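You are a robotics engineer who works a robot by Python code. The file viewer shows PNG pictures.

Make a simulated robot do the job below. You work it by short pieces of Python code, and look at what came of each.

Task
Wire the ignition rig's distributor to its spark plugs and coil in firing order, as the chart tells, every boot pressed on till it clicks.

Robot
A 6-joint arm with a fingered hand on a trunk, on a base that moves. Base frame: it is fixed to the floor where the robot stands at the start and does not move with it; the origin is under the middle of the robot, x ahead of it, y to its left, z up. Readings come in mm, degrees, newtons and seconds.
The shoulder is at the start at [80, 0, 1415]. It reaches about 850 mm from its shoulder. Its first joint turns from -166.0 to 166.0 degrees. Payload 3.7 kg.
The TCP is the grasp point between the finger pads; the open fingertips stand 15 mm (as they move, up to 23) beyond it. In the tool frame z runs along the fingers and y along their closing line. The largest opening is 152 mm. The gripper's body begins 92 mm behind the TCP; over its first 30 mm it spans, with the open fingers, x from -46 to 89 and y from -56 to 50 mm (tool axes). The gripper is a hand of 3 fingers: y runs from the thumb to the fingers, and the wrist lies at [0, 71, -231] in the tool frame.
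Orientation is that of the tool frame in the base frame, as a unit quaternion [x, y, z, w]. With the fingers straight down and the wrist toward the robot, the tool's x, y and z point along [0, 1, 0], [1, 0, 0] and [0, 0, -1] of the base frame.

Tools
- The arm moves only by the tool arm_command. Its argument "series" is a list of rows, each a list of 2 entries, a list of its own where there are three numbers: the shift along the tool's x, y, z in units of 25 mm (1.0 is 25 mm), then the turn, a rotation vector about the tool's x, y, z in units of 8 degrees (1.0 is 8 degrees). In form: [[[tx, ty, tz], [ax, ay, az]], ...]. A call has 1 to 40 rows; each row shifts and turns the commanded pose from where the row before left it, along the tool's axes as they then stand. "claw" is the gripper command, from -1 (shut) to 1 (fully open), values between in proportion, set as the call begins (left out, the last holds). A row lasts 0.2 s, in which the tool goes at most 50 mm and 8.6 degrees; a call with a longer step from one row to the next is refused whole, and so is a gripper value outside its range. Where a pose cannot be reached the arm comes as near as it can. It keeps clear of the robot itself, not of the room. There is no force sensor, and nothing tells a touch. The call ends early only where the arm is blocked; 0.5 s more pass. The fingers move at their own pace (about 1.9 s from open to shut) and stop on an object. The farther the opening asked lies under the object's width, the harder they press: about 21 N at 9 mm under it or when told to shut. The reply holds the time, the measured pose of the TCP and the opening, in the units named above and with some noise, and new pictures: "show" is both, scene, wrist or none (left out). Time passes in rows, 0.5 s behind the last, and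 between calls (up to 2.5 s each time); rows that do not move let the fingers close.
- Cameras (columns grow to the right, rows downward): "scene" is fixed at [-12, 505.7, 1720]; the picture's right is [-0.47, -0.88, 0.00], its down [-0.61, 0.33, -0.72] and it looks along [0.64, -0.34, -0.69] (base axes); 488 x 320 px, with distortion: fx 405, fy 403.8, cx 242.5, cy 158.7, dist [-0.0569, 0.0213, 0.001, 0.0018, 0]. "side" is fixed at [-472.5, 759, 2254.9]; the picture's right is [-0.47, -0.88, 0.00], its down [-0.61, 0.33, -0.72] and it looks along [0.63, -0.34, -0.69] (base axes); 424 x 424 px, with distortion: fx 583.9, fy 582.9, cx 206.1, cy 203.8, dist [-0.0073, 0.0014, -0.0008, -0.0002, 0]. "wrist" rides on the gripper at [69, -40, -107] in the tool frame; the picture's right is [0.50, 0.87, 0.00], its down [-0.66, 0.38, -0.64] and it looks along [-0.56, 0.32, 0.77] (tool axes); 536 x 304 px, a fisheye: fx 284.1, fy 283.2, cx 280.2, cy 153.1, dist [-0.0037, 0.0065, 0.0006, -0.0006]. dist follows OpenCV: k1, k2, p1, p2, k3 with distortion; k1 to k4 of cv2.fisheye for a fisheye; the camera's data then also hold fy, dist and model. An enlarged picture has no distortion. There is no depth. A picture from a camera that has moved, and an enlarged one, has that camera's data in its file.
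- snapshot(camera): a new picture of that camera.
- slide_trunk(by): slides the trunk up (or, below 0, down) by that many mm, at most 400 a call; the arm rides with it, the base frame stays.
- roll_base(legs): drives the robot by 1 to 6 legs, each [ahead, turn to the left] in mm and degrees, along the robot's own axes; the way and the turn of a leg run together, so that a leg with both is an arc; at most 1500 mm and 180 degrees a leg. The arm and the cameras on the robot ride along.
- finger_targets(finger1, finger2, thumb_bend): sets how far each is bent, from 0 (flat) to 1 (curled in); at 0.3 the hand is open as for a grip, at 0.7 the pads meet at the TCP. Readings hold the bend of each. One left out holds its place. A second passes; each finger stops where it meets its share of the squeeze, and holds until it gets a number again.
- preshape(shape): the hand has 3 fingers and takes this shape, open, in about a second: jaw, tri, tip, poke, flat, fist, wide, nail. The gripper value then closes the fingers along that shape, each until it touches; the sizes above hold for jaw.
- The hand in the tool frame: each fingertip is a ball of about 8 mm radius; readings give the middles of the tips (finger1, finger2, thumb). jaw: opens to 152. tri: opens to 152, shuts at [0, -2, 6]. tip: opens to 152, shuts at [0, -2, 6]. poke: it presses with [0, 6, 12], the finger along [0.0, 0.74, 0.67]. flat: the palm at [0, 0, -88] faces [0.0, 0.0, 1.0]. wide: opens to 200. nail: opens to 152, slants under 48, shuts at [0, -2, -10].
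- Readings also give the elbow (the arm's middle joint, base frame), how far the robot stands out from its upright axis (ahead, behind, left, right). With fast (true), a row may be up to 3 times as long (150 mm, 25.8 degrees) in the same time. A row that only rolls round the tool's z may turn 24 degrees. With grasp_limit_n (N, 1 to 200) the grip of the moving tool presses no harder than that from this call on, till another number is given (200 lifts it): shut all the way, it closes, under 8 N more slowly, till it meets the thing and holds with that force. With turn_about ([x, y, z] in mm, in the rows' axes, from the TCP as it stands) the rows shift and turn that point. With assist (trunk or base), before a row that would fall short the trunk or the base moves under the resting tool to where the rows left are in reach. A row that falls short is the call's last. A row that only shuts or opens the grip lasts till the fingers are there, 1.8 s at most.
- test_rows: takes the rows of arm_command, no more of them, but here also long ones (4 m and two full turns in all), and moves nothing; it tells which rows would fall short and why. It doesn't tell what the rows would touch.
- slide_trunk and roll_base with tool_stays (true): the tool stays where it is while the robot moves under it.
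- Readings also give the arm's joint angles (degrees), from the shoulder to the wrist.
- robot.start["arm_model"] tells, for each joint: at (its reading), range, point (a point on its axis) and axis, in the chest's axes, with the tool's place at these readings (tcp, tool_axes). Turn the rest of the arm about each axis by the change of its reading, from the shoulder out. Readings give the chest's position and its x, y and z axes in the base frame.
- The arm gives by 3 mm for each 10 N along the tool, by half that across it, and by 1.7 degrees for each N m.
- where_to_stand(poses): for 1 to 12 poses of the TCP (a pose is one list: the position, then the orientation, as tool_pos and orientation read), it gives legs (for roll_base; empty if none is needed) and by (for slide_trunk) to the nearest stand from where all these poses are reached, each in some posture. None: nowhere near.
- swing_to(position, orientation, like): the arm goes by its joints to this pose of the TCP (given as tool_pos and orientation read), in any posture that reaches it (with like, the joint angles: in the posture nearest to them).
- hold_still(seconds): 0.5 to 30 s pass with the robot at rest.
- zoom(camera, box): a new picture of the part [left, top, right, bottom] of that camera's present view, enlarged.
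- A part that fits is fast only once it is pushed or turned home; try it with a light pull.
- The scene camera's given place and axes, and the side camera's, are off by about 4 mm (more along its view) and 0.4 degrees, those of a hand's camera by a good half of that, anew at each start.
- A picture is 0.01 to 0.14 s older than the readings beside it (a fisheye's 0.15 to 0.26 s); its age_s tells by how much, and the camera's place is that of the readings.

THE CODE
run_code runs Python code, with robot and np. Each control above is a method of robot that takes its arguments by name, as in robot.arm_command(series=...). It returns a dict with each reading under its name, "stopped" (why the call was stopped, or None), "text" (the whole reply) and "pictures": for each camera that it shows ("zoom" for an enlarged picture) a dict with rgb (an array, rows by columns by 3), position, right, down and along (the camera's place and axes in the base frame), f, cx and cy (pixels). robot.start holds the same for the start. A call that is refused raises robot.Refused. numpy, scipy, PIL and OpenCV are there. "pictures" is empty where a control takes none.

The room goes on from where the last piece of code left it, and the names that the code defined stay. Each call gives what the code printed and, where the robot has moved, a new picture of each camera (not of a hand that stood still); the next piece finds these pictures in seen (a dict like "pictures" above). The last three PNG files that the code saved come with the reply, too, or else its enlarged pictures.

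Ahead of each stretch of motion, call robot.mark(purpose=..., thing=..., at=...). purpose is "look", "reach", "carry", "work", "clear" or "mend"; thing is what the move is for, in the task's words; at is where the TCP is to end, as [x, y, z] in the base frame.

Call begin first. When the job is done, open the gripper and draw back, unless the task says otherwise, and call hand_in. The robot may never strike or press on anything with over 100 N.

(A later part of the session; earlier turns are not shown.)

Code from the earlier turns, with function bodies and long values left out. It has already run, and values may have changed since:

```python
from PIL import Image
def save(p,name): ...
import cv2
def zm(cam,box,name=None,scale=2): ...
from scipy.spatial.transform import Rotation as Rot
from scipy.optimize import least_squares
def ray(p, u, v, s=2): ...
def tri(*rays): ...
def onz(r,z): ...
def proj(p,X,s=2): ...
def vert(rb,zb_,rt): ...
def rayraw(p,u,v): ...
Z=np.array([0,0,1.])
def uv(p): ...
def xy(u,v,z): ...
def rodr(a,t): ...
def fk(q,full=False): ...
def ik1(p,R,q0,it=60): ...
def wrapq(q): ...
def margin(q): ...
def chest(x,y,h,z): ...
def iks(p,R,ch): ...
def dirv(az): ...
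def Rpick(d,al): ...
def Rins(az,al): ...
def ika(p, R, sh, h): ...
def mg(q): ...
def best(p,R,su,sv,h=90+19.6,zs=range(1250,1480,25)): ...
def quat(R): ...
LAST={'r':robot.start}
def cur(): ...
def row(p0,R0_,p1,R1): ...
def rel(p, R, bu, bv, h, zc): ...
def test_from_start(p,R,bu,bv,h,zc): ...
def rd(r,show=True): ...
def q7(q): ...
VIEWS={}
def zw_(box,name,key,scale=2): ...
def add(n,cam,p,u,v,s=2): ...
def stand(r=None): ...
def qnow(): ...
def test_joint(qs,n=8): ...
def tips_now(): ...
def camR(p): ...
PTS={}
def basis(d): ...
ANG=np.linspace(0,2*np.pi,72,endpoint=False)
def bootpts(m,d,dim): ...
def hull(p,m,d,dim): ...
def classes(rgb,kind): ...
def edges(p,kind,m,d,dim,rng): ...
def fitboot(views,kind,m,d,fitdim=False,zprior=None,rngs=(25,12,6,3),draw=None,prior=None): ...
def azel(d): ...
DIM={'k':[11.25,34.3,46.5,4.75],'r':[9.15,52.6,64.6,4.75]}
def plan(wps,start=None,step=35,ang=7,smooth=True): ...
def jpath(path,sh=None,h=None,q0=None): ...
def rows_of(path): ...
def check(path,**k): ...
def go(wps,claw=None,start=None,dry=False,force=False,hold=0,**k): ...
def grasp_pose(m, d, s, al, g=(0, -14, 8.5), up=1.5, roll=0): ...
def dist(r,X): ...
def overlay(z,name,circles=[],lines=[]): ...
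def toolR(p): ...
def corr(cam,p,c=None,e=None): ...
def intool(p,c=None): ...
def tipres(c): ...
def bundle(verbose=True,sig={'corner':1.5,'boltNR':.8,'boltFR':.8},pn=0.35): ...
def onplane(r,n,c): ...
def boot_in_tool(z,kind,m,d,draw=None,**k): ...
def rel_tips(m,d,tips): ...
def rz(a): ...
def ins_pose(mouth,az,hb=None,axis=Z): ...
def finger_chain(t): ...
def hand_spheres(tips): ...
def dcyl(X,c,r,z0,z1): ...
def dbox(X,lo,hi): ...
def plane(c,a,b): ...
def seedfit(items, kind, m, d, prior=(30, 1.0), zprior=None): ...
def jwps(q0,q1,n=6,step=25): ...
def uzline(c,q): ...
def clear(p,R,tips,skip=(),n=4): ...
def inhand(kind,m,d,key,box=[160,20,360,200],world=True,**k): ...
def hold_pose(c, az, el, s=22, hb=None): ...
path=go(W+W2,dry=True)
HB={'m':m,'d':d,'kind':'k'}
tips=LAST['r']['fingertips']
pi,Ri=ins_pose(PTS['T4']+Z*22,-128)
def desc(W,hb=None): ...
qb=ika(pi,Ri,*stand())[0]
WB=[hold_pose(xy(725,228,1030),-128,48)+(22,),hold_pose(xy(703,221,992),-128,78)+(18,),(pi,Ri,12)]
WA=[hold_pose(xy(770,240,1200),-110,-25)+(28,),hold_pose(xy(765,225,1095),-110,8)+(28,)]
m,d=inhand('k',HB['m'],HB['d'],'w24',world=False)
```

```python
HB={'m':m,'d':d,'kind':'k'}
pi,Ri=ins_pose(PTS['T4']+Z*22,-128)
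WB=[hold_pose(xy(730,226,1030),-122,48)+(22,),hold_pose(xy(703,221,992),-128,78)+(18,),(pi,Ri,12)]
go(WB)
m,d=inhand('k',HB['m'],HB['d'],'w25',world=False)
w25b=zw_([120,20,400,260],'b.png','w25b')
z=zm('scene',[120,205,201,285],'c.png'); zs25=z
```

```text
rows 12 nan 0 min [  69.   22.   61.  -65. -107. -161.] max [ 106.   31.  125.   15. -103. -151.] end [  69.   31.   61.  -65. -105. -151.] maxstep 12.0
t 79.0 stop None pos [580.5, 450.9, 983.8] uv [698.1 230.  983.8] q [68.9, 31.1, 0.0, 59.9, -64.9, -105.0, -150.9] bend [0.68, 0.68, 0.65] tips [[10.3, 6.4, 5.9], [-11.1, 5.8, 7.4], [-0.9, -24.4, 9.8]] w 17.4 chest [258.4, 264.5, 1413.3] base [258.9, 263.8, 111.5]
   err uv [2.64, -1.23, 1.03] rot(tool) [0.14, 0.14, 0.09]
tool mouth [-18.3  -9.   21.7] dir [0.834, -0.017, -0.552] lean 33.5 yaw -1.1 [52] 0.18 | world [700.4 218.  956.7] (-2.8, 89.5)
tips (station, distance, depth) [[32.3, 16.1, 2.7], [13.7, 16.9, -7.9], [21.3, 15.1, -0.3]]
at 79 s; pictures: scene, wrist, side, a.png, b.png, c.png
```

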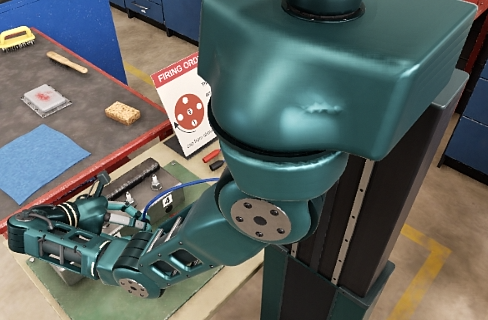

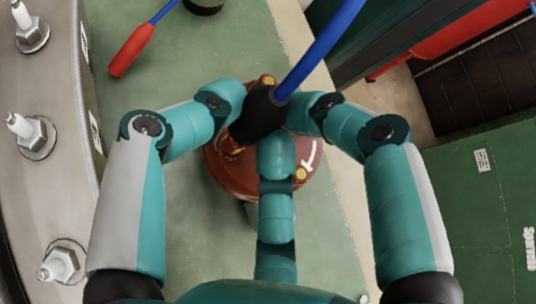

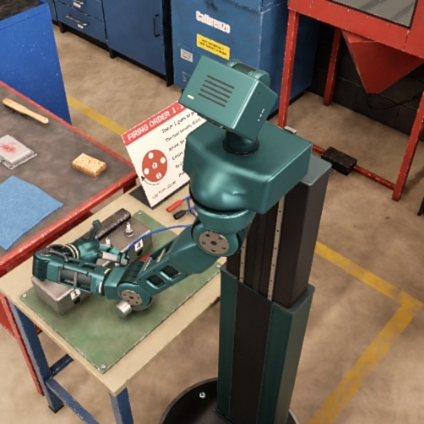

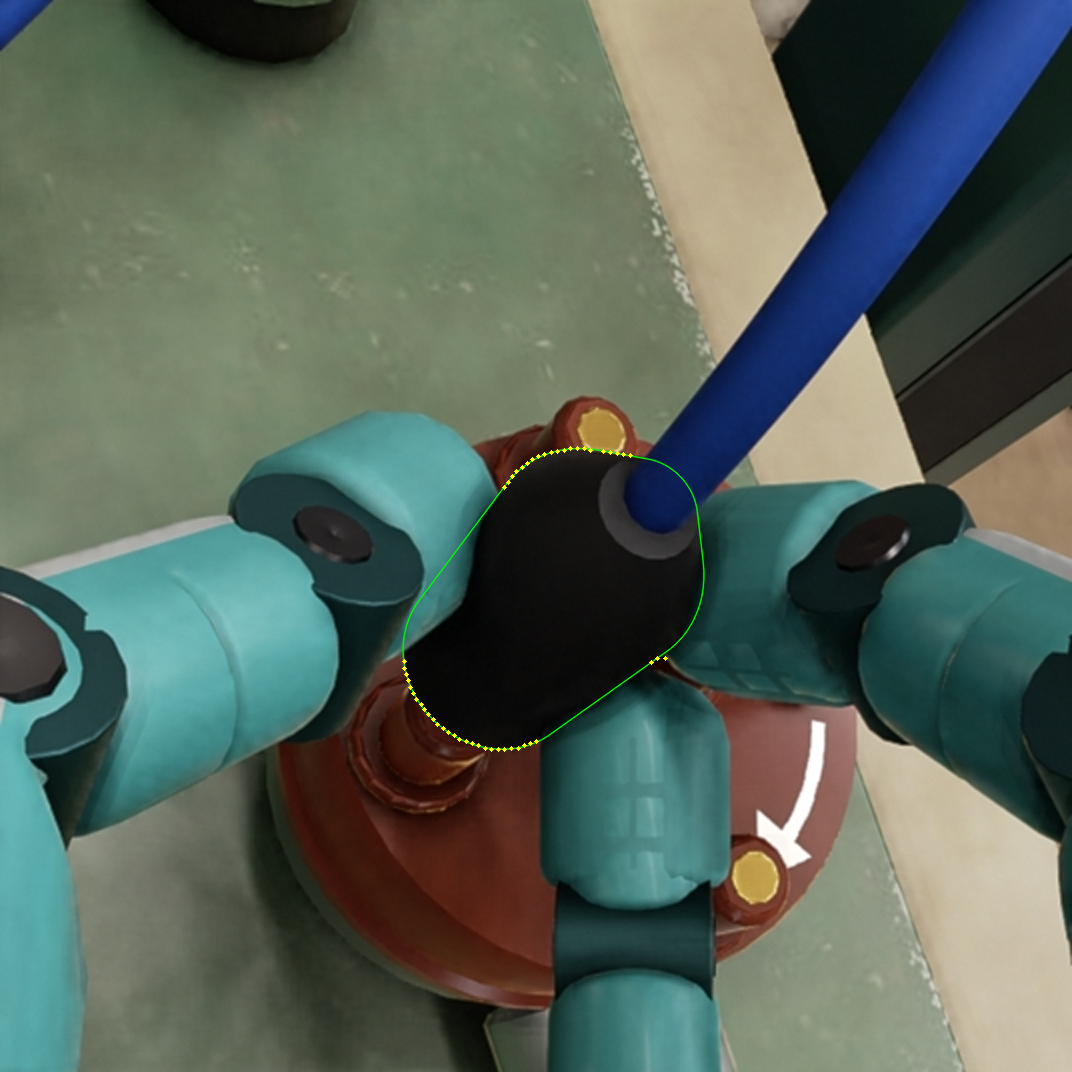

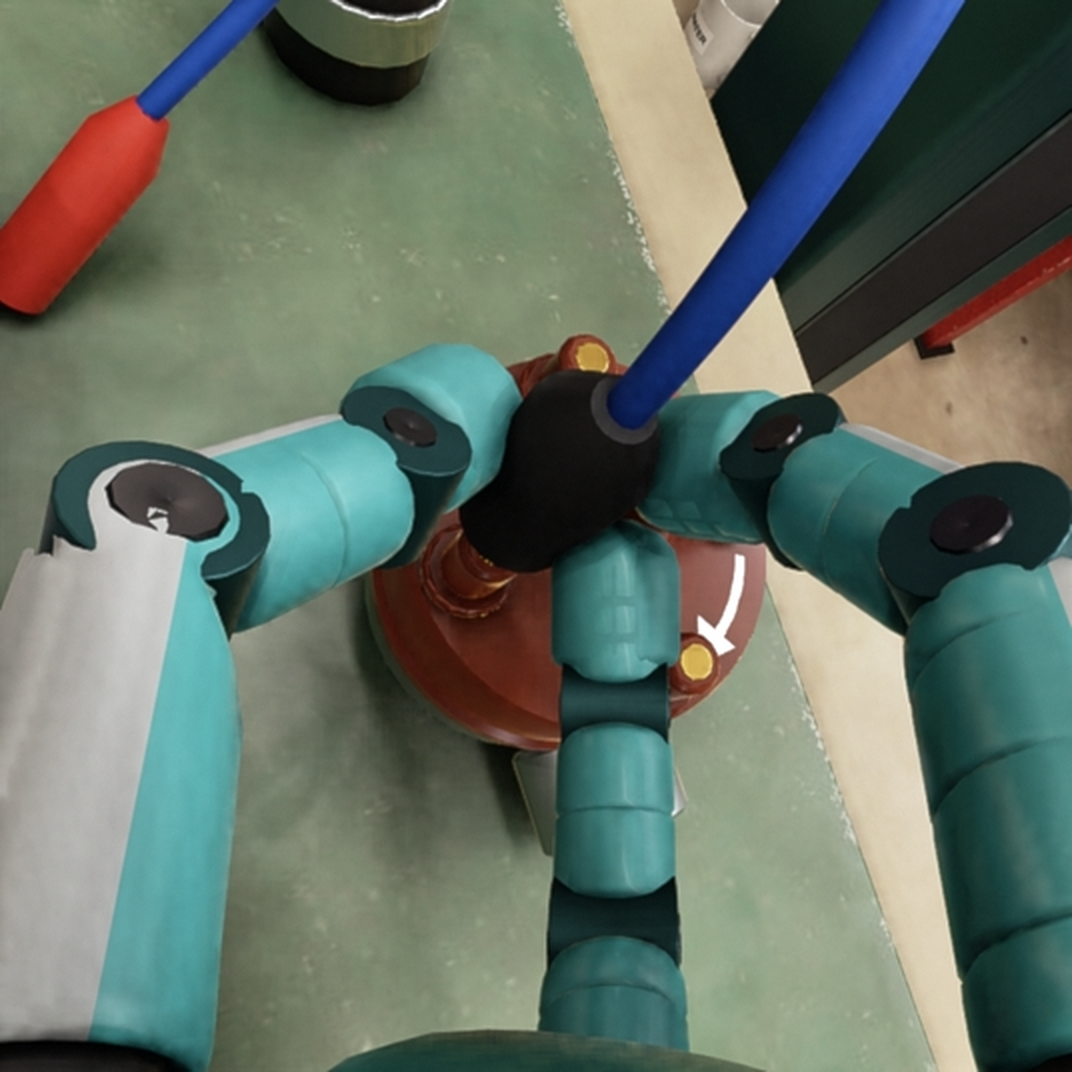

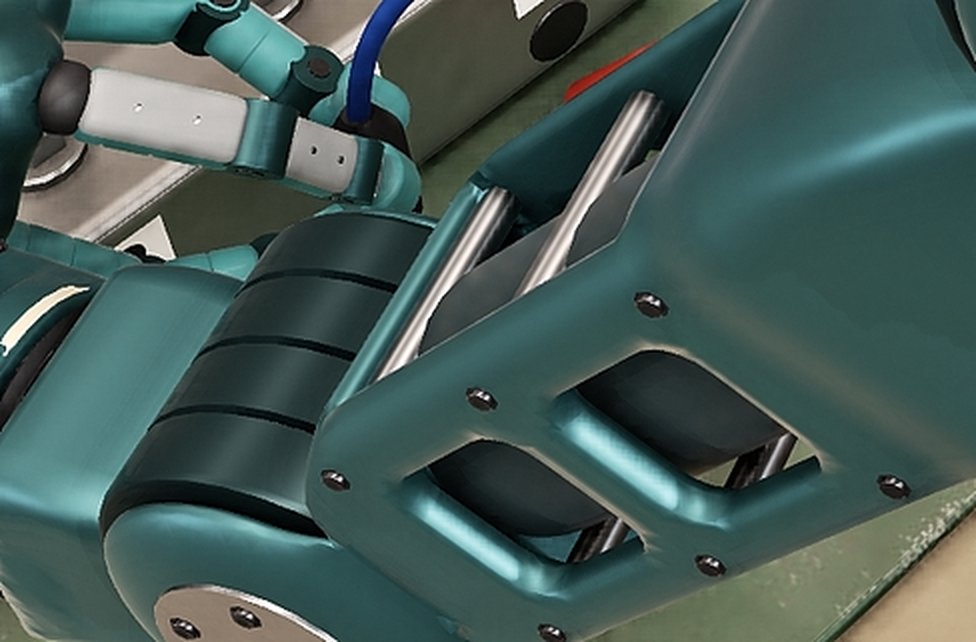

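```python
def register(obs,sig_t=4,sig_r=0.15):
    # obs: (view, name or point, u, v). Returns the true tool pose in the map's frame.
    z=obs[0][0]; p0=z['tcp'][0]; R0_=toolR(z)
    def res(x):
        Rr=Rot.from_rotvec(np.radians(x[3:])).as_matrix()@R0_; o=[x[:3]/sig_t,x[3:]/sig_r]
        for v,n,a,b in obs:
            X=Rr.T@((PTS[n] if isinstance(n,str) else n)-p0-x[:3]); oo,dd=ray(intool(v),a,b); e=(X-oo)-dd*((X-oo)@dd); o.append(e/0.25)
        return np.concatenate(o)
    s=least_squares(res,np.zeros(6)); print('reg shift uv',uv(s.x[:3]).round(2).tolist(),'rot',s.x[3:].round(2).tolist(),'res',(np.linalg.norm(s.fun[6:].reshape(-1,3),axis=1)*0.25).round(2).tolist())
    return p0+s.x[:3],Rot.from_rotvec(np.radians(s.x[3:])).as_matrix()@R0_
def circ(c,r,ax=Z): a,b=basis(ax); A=np.r_[ANG,0]; return c+r*(np.outer(np.cos(A),a)+np.outer(np.sin(A),b))
def show_fit(z,pt,Rt,target,name='a.png',hb=None):
    hb=hb or HB; T=PTS[target]; L=[]
    if target[0]=='P': cs=[circ(T,2.7),circ(T-Z*7,5.4),circ(T-Z*32,5.4),circ(T-Z*47,16)]
    else: cs=[circ(T,4),circ(T-Z*2,7.4),circ(T-Z*19,7.4),circ(T-Z*20.5,10.8)]
    L=[(c-pt)@Rt for c in cs]+[circ(hb['m'],DIM[hb['kind']][0],hb['d']),circ(hb['m']+hb['d']*DIM[hb['kind']][2],4.75,hb['d'])]
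    overlay(intool(z),name,[],L)
    mo=pt+Rt@hb['m']; print('mouth - top (uv):',uv(mo-T).round(2).tolist(),'axis tilt uv (deg)',np.degrees(uv(Rt@hb['d'])[:2]).round(1).tolist()); return mo-T
HB={'m':m,'d':d,'kind':'k'}
w25c=zw_([0,0,90,150],'b.png','w25c')
pt,Rt=register([(VIEWS['w25'],'T2',602,430),(VIEWS['w25'],'T3',755,877)])
w25d=zw_([195,95,295,195],None,'w25d')
off=show_fit(w25d,pt,Rt,'T4')
c=corr('wrist',w25c); print([proj(c,PTS[k]) for k in ('P3','P4')])
```

```text
reg shift uv [-1.34, 0.2, -1.23] rot [-0.01, -0.0, -0.02] res [0.06, 0.06]
mouth - top (uv): [1.58, -0.92, 22.18] axis tilt uv (deg) [0.4, -0.3]
[array([427.9, 861.2]), array([252. ,  92.8])]
at 79 s; pictures: b.png, a.png
```

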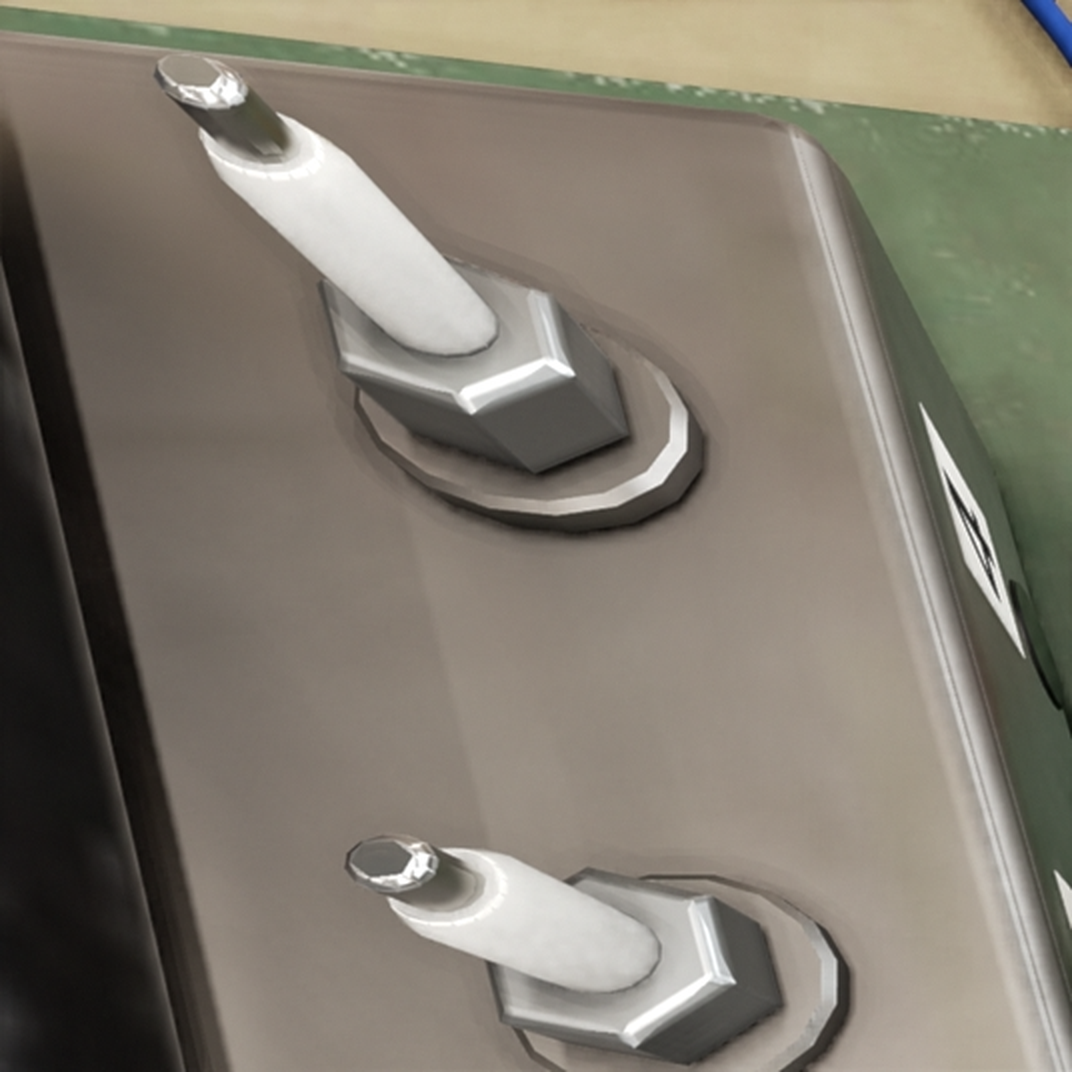

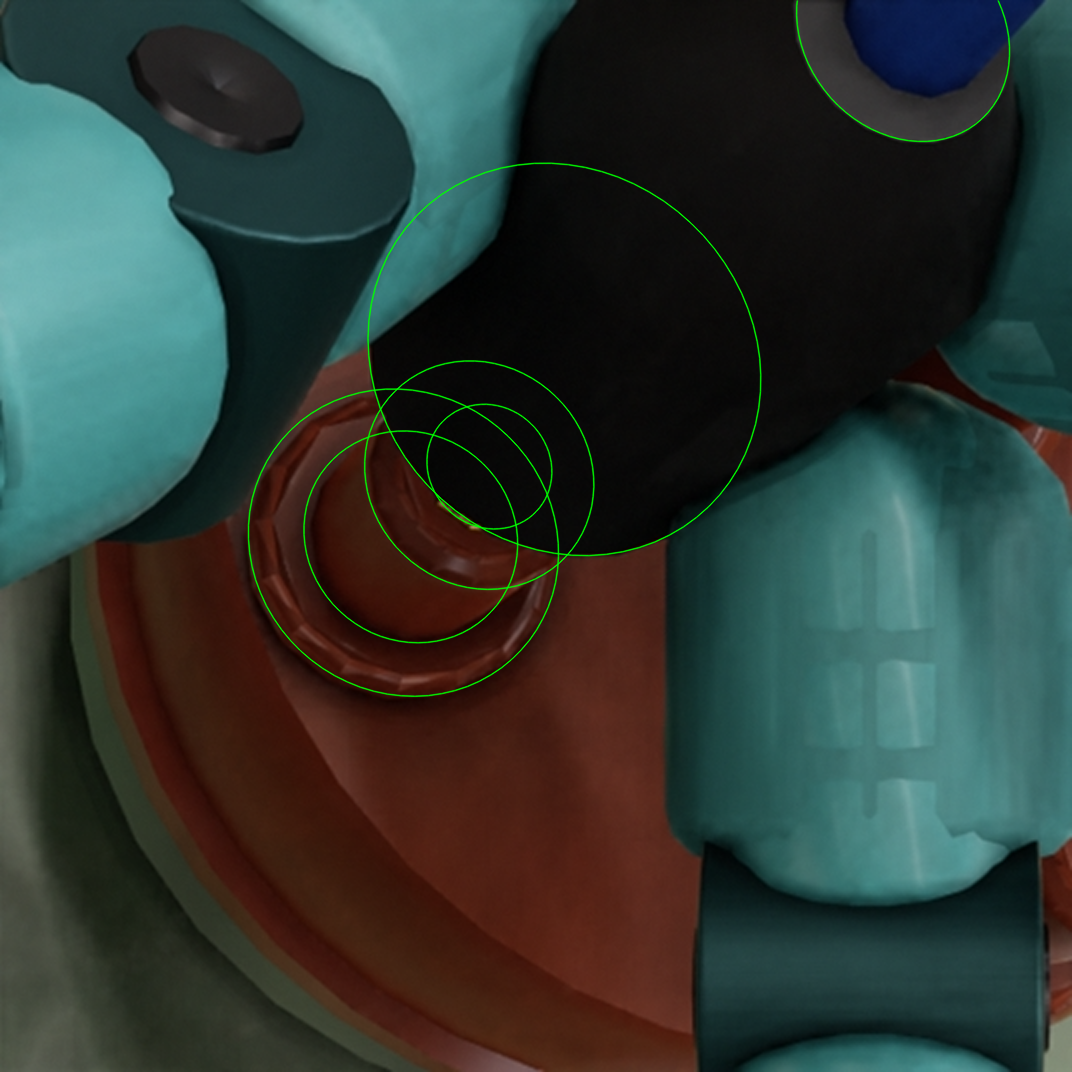

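```python
add('P3','wrist',w25c,380,858); add('P4','wrist',w25c,187,72); add('T2','wrist',VIEWS['w25'],602,430); add('T3','wrist',VIEWS['w25'],755,877)
def nudge(dp,step=8,dR=None,pivot=None,hold=0):
    p,R=cur(); R2=R if dR is None else dR@R
    p2=p+dp if pivot is None else p+dp+R@pivot-R2@pivot
    return go([(p2,R2,step)],hold=hold)
def brass(z,X,r=26):
    # centre of the brass cap nearest to the projection of X, in 2x picture coordinates
    im=np.asarray(z['rgb'],float); R_,G,B=im[...,0],im[...,1],im[...,2]
    mk=((G>0.6*R_)&(G<R_*1.02)&(B<0.62*R_)&(R_>90)).astype(np.uint8)
    n,lab,st,ce=cv2.connectedComponentsWithStats(mk); q=proj(corr('wrist',z),X,1)
    c=[(np.linalg.norm(ce[i]-q),i) for i in range(1,n) if st[i,4]>40]; dd,i=min(c); return (ce[i]*2+0.5).round(1),int(st[i,4]),round(dd,1)
robot.mark(purpose='carry',thing='black boot onto the tower for plug 4',at=(cur()[0]-off).tolist())
nudge(-off+Z*4,step=7)
m,d=inhand('k',HB['m'],HB['d'],'w26',world=False,rngs=(5,3))
Image.open('a.png').save('b.png')
print(brass(VIEWS['w26'],PTS['T2']),brass(VIEWS['w26'],PTS['T3']))
```

```text
rows 3 nan 0 min [  69.   31.   55.  -65. -105. -151.] max [  69.   32.   60.  -64. -103. -147.] end [  69.   32.   55.  -64. -103. -147.] maxstep 2.0
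t 80.2 stop None pos [579.3, 450.0, 964.8] uv [696.7 229.6 964.8] q [68.8, 31.4, 0.0, 55.5, -63.8, -103.1, -146.9] bend [0.68, 0.68, 0.65] tips [[10.3, 6.4, 5.9], [-11.1, 5.8, 7.4], [-0.9, -24.4, 9.8]] w 17.4 chest [258.8, 264.3, 1413.0] base [258.9, 263.8, 111.5]
   err uv [0.15, -1.37, -0.82] rot(tool) [-0.14, -0.29, -0.18]
tool mouth [-18.5  -8.9  21.9] dir [0.837, -0.014, -0.546] lean 33.1 yaw -1.0 [53] 0.18 | world [698.8 217.7 937.3] (-74.3, 89.4)
tips (station, distance, depth) [[32.7, 16.0, 2.4], [13.9, 17.0, -8.1], [21.6, 15.2, -0.5]]
(array([643.2, 371.7]), 562, np.float64(5.3)) (array([811.9, 858.8]), 621, np.float64(4.2))
at 80 s; pictures: scene, wrist, side, a.png, b.png
```

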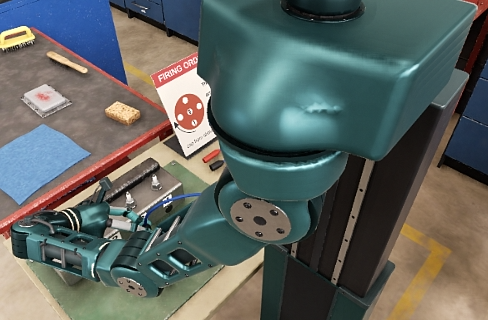

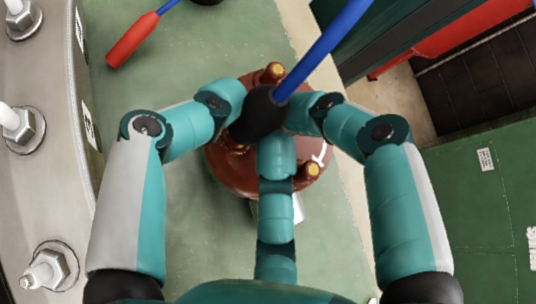

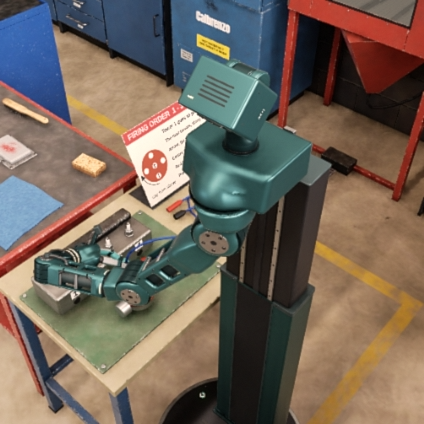

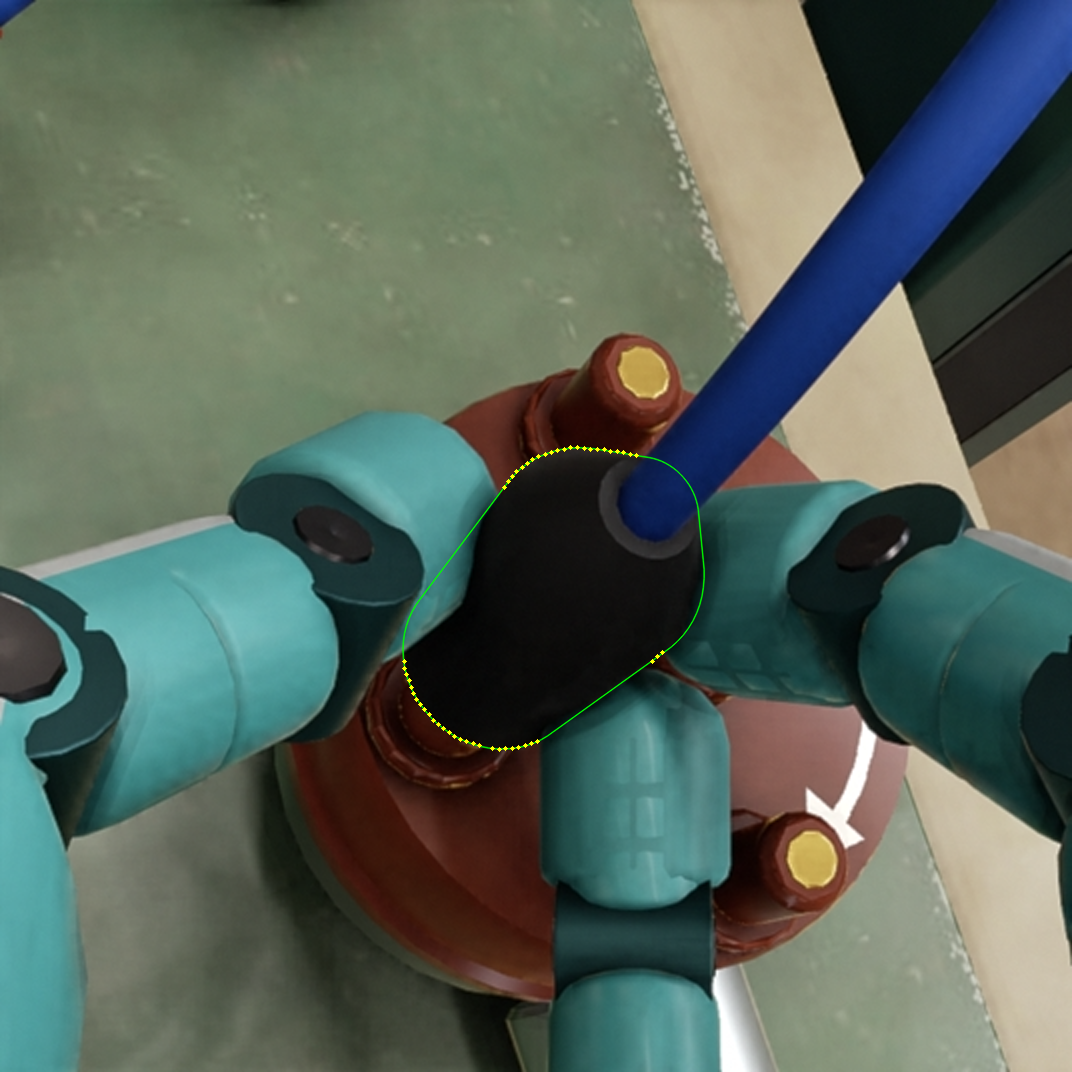

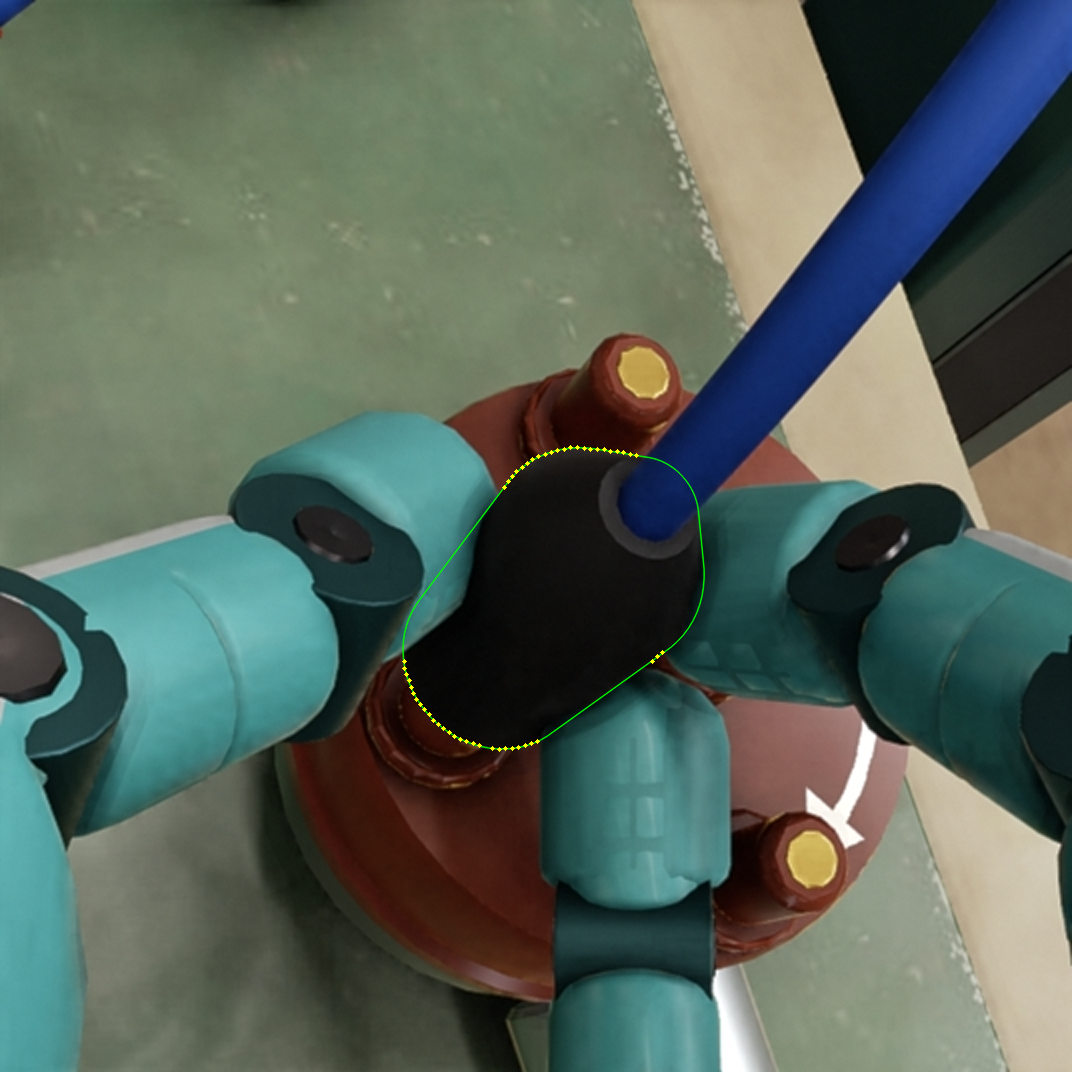

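```python
HB={'m':m,'d':d,'kind':'k'}
def status(key,refs,target,**k):
    global HB
    m,d=inhand(HB['kind'],HB['m'],HB['d'],key,world=False,rngs=(8,5,3),**k); HB={'m':m,'d':d,'kind':HB['kind']}
    z=VIEWS[key]; pt,Rt=register([(z,n,*brass(z,PTS[n])[0]) for n in refs])
    return show_fit(z,pt,Rt,target,'b.png')
z=VIEWS['w26']; pt,Rt=register([(z,n,*brass(z,PTS[n])[0]) for n in ('T2','T3')]); off=show_fit(z,pt,Rt,'T4')
if np.linalg.norm(off[:2])<2.5:
    p,R=cur(); lat=np.r_[-off[:2],0]
    robot.mark(purpose='work',thing='black boot onto the tower for plug 4',at=(p+lat-Z*(off[2]+19)).tolist())
    go([(p+lat-Z*1.5,R,3),(p+lat-Z*(off[2]+11),R,4)],smooth=False)
    off=status('w27',('T2','T3'),'T4')
```

```text
reg shift uv [-1.09, 0.9, -0.31] rot [-0.01, -0.0, -0.02] res [0.05, 0.05]
mouth - top (uv): [0.32, -0.74, 3.79] axis tilt uv (deg) [-0.0, -0.5]
rows 4 nan 0 min [  69.   31.   51.  -64. -103. -147.] max [  69.   32.   56.  -63. -101. -144.] end [  69.   32.   51.  -63. -101. -144.] maxstep 1.0
t 81.5 stop None pos [576.7, 452.2, 953.3] uv [695.  232.5 953.3] q [68.5, 32.1, 0.0, 51.4, -63.2, -101.9, -143.6] bend [0.69, 0.68, 0.65] tips [[10.3, 6.4, 5.9], [-9.8, 6.1, 7.2], [-0.9, -24.4, 9.8]] w 18.0 chest [257.3, 263.3, 1413.0] base [258.9, 263.8, 111.5]
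   err uv [-1.39, 2.21, 3.29] rot(tool) [0.33, -0.03, 0.25]
tool mouth [-17.3  -9.8  22.1] dir [0.812, 0.009, -0.584] lean 35.7 yaw 0.6 [38] 0.36 | world [697.5 219.3 926.8] (81.0, 87.5)
tips (station, distance, depth) [[32.0, 16.2, 3.0], [14.9, 17.5, -7.7], [20.4, 14.8, -0.4]]
reg shift uv [-0.08, -0.43, -0.95] rot [-0.02, -0.01, -0.04] res [0.1, 0.1]
mouth - top (uv): [-0.13, -0.36, -7.39] axis tilt uv (deg) [0.4, 2.5]
at 82 s; pictures: scene, wrist, side, a.png, b.png
```

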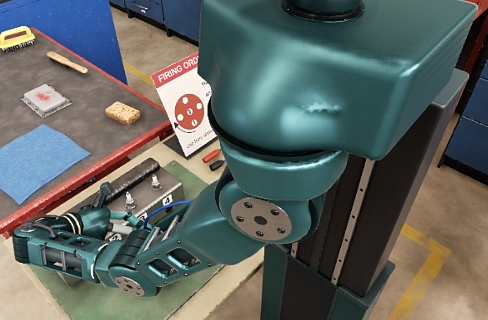

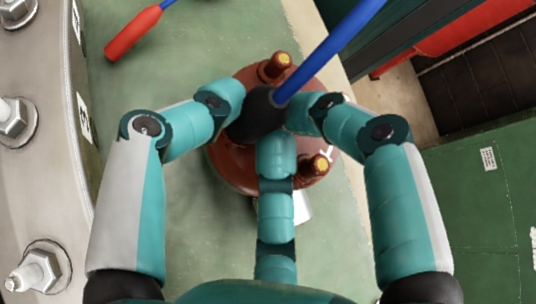

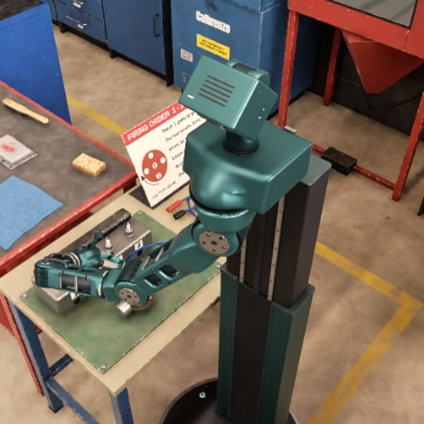

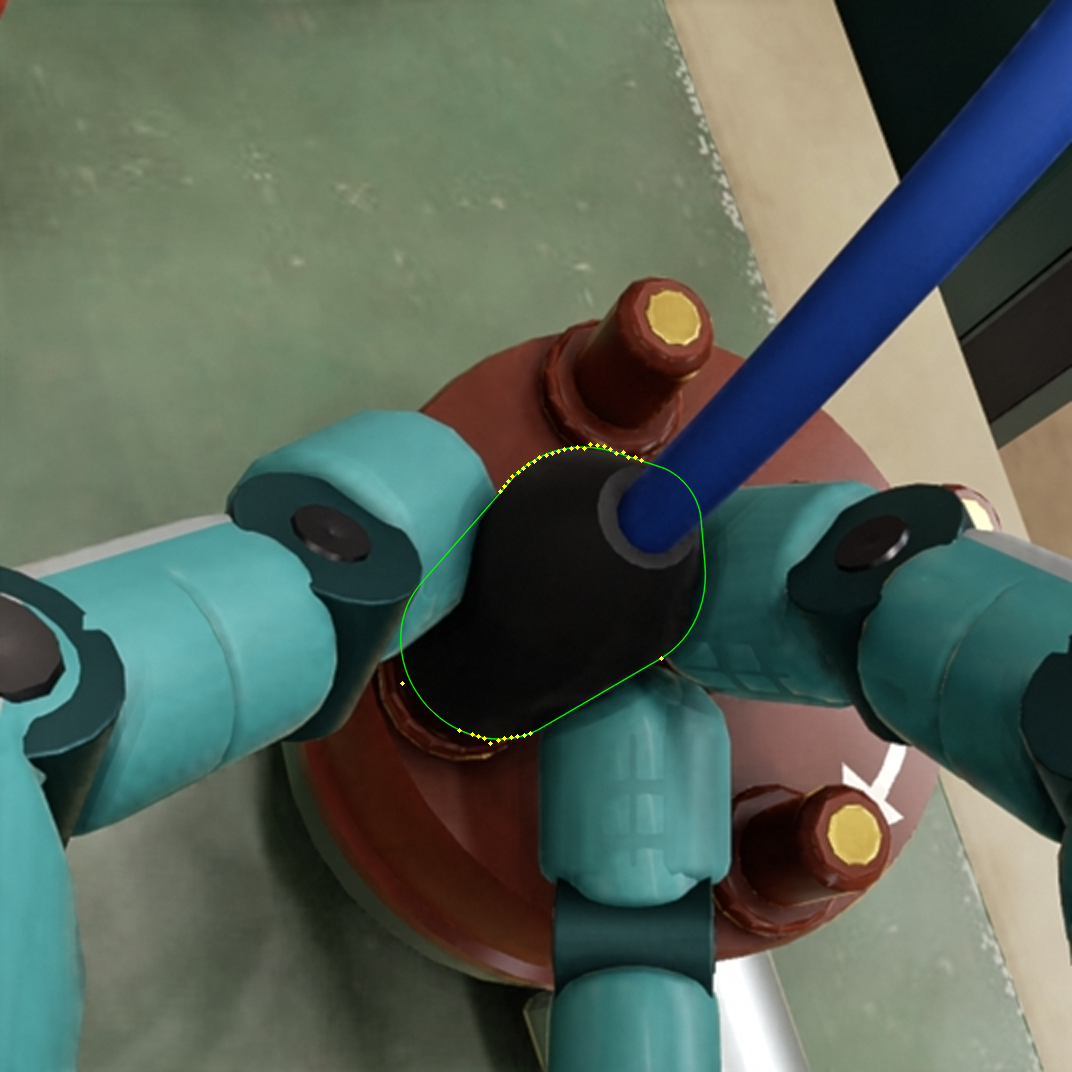

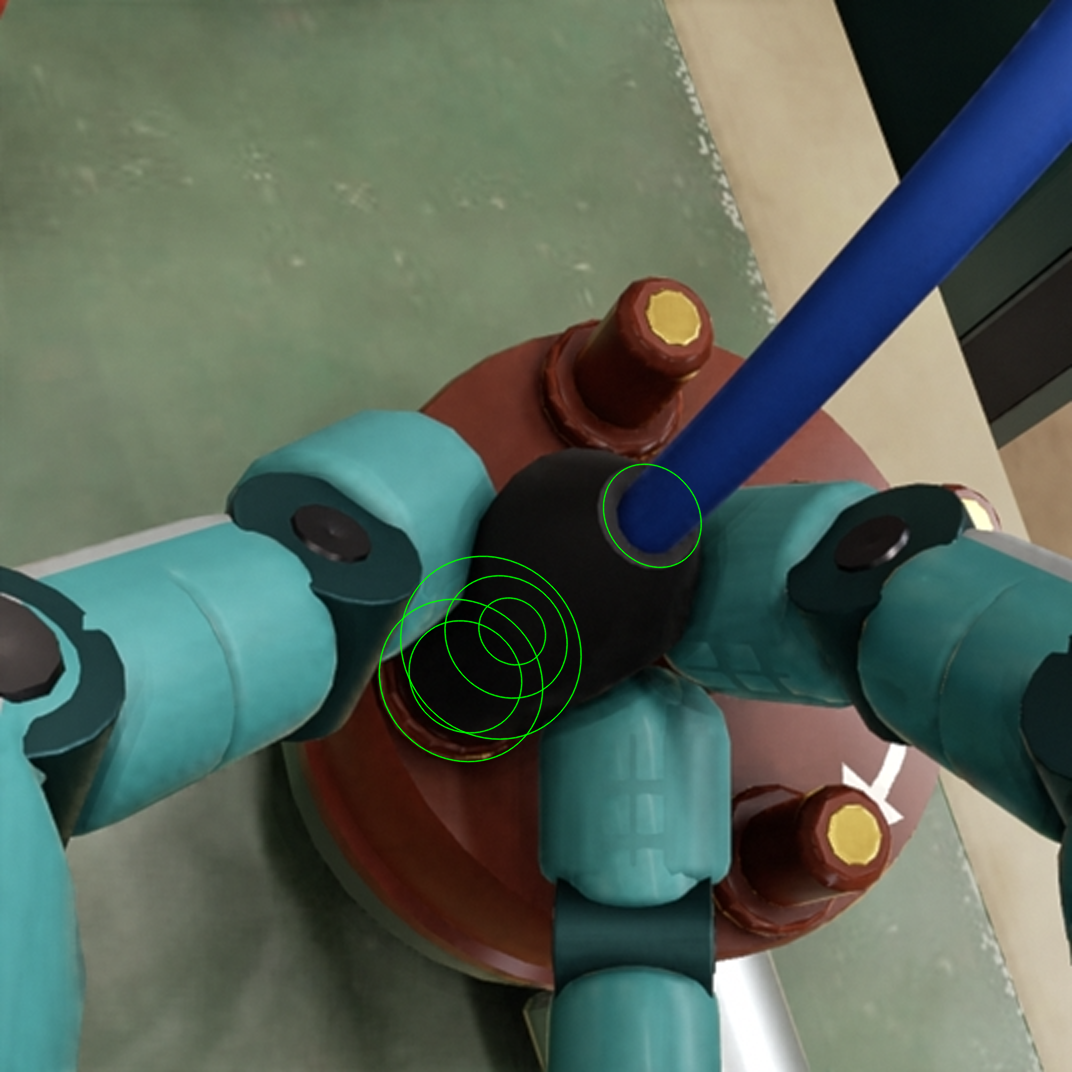

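```python
nudge(xy(0.5,-1.5,-7),step=3)
off=status('w28',('T2','T3'),'T4')
```

```text
rows 3 nan 0 min [  68.   32.   49.  -63. -102. -144.] max [  69.   33.   52.  -63. -101. -142.] end [  69.   33.   49.  -63. -101. -142.] maxstep 1.0
t 83.1 stop None pos [577.8, 450.4, 946.9] uv [695.4 230.5 946.9] q [68.7, 32.8, 0.0, 48.6, -62.9, -100.9, -141.9] bend [0.67, 0.68, 0.65] tips [[11.6, 5.0, 7.7], [-10.8, 5.7, 7.3], [-0.9, -24.4, 9.8]] w 18.6 chest [257.8, 263.8, 1414.2] base [258.9, 263.9, 111.5]
   err uv [-0.07, -0.56, 0.6] rot(tool) [-0.18, 0.06, 0.01]
tool mouth [-17.9  -9.4  21.3] dir [0.844, 0.01, -0.536] lean 32.4 yaw 0.7 [53] 0.32 | world [698.1 218.3 920.4] (-176.2, 88.4)
tips (station, distance, depth) [[32.3, 14.7, 4.3], [13.6, 17.0, -8.0], [20.3, 15.2, -0.6]]
reg shift uv [-0.05, 0.88, -0.58] rot [-0.06, -0.02, -0.09] res [0.24, 0.24]
mouth - top (uv): [0.49, -0.13, -13.41] axis tilt uv (deg) [-1.5, 0.0]
at 84 s; pictures: scene, wrist, side, a.png, b.png
```

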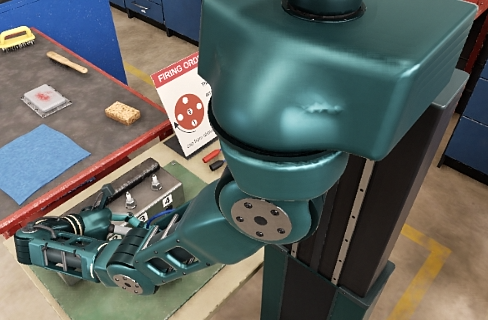

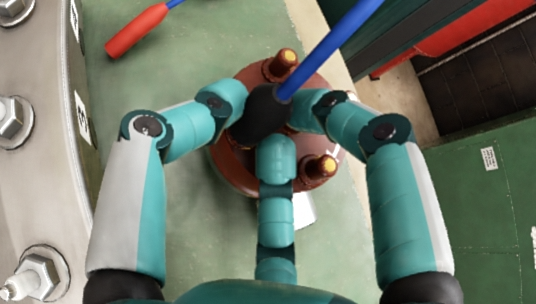

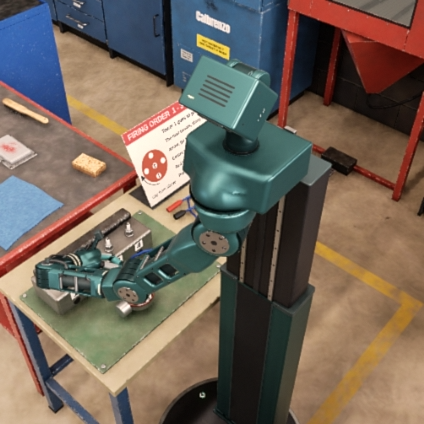

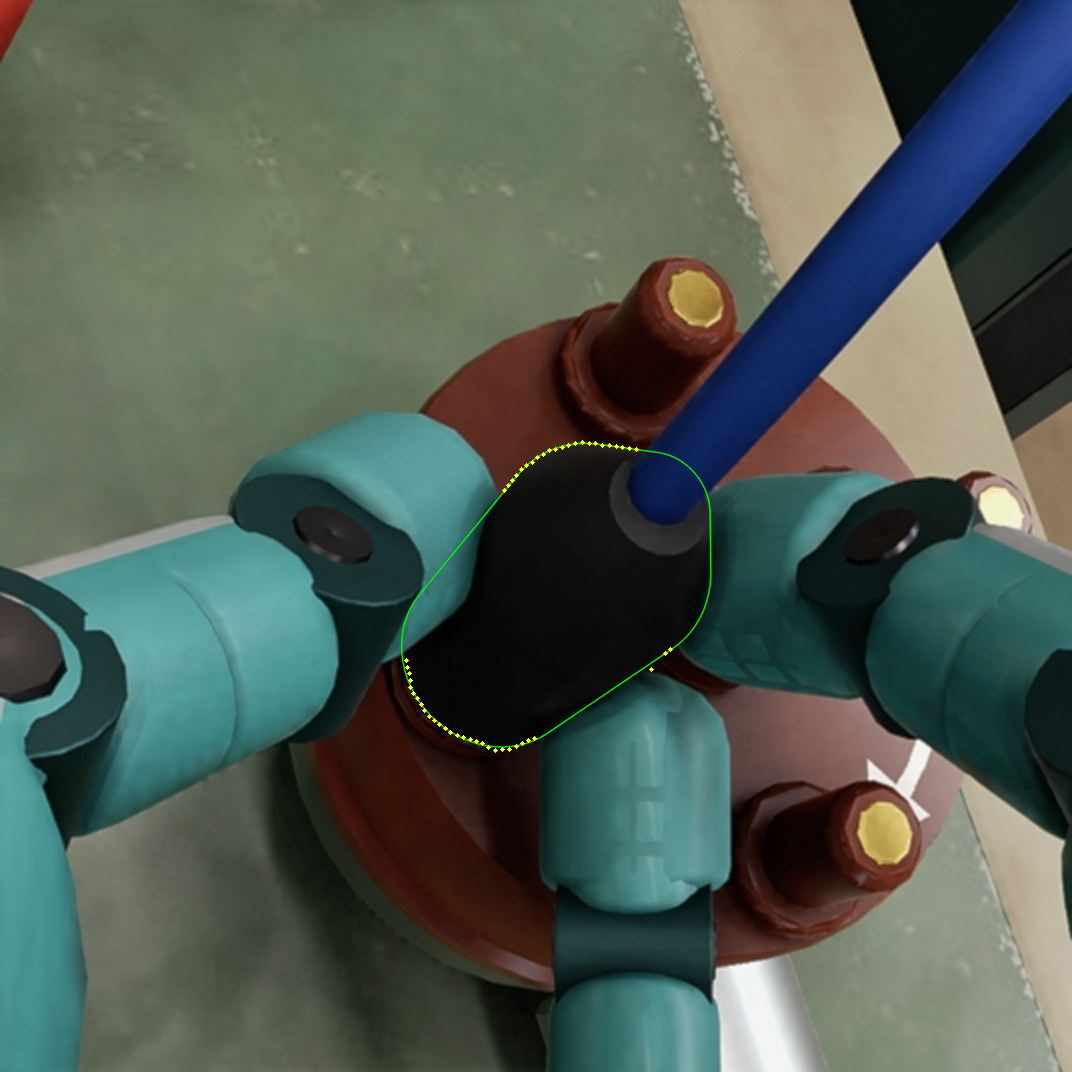

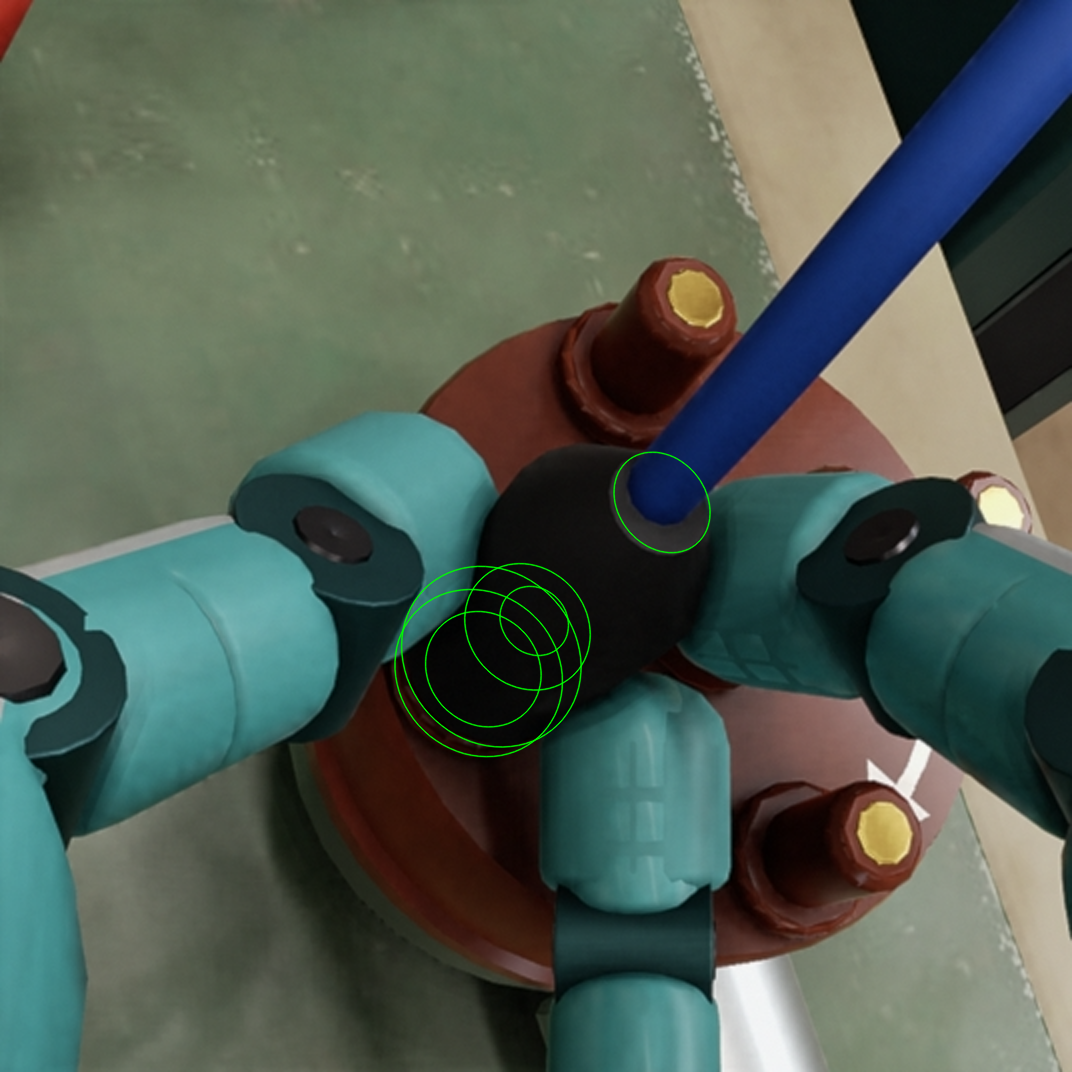

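```python
nudge(xy(0.3,0,-6.5),step=2.5)
off=status('w29',('T2','T3'),'T4')
w29b=zw_([205,85,295,175],'c.png','w29b')
```

```text
rows 3 nan 0 min [  69.   33.   47.  -63. -101. -142.] max [  69.   33.   49.  -63. -100. -140.] end [  69.   33.   47.  -63. -100. -140.] maxstep 1.0
t 84.6 stop None pos [579.0, 451.4, 942.5] uv [696.9 231.  942.5] q [68.7, 33.5, 0.0, 46.2, -62.8, -100.1, -140.5] bend [0.67, 0.67, 0.65] tips [[11.6, 7.1, 7.0], [-10.4, 7.2, 6.9], [0.5, -23.2, 10.7]] w 18.7 chest [256.5, 264.9, 1413.2] base [258.9, 263.9, 111.5]
   err uv [1.17, 0.54, 2.1] rot(tool) [0.18, 0.33, 0.12]
tool mouth [-15.8  -8.8  20.4] dir [0.849, 0.017, -0.528] lean 31.9 yaw 1.2 [53] 0.25 | world [698.8 218.8 918.2] (177.4, 87.8)
tips (station, distance, depth) [[30.6, 15.6, 3.1], [12.0, 18.0, -8.6], [18.7, 14.8, 0.4]]
reg shift uv [-1.55, 0.09, -0.61] rot [-0.01, -0.0, -0.02] res [0.05, 0.04]
mouth - top (uv): [-0.3, -0.33, -15.65] axis tilt uv (deg) [-2.1, -0.1]
at 85 s; pictures: scene, wrist, side, a.png, b.png, c.png
```

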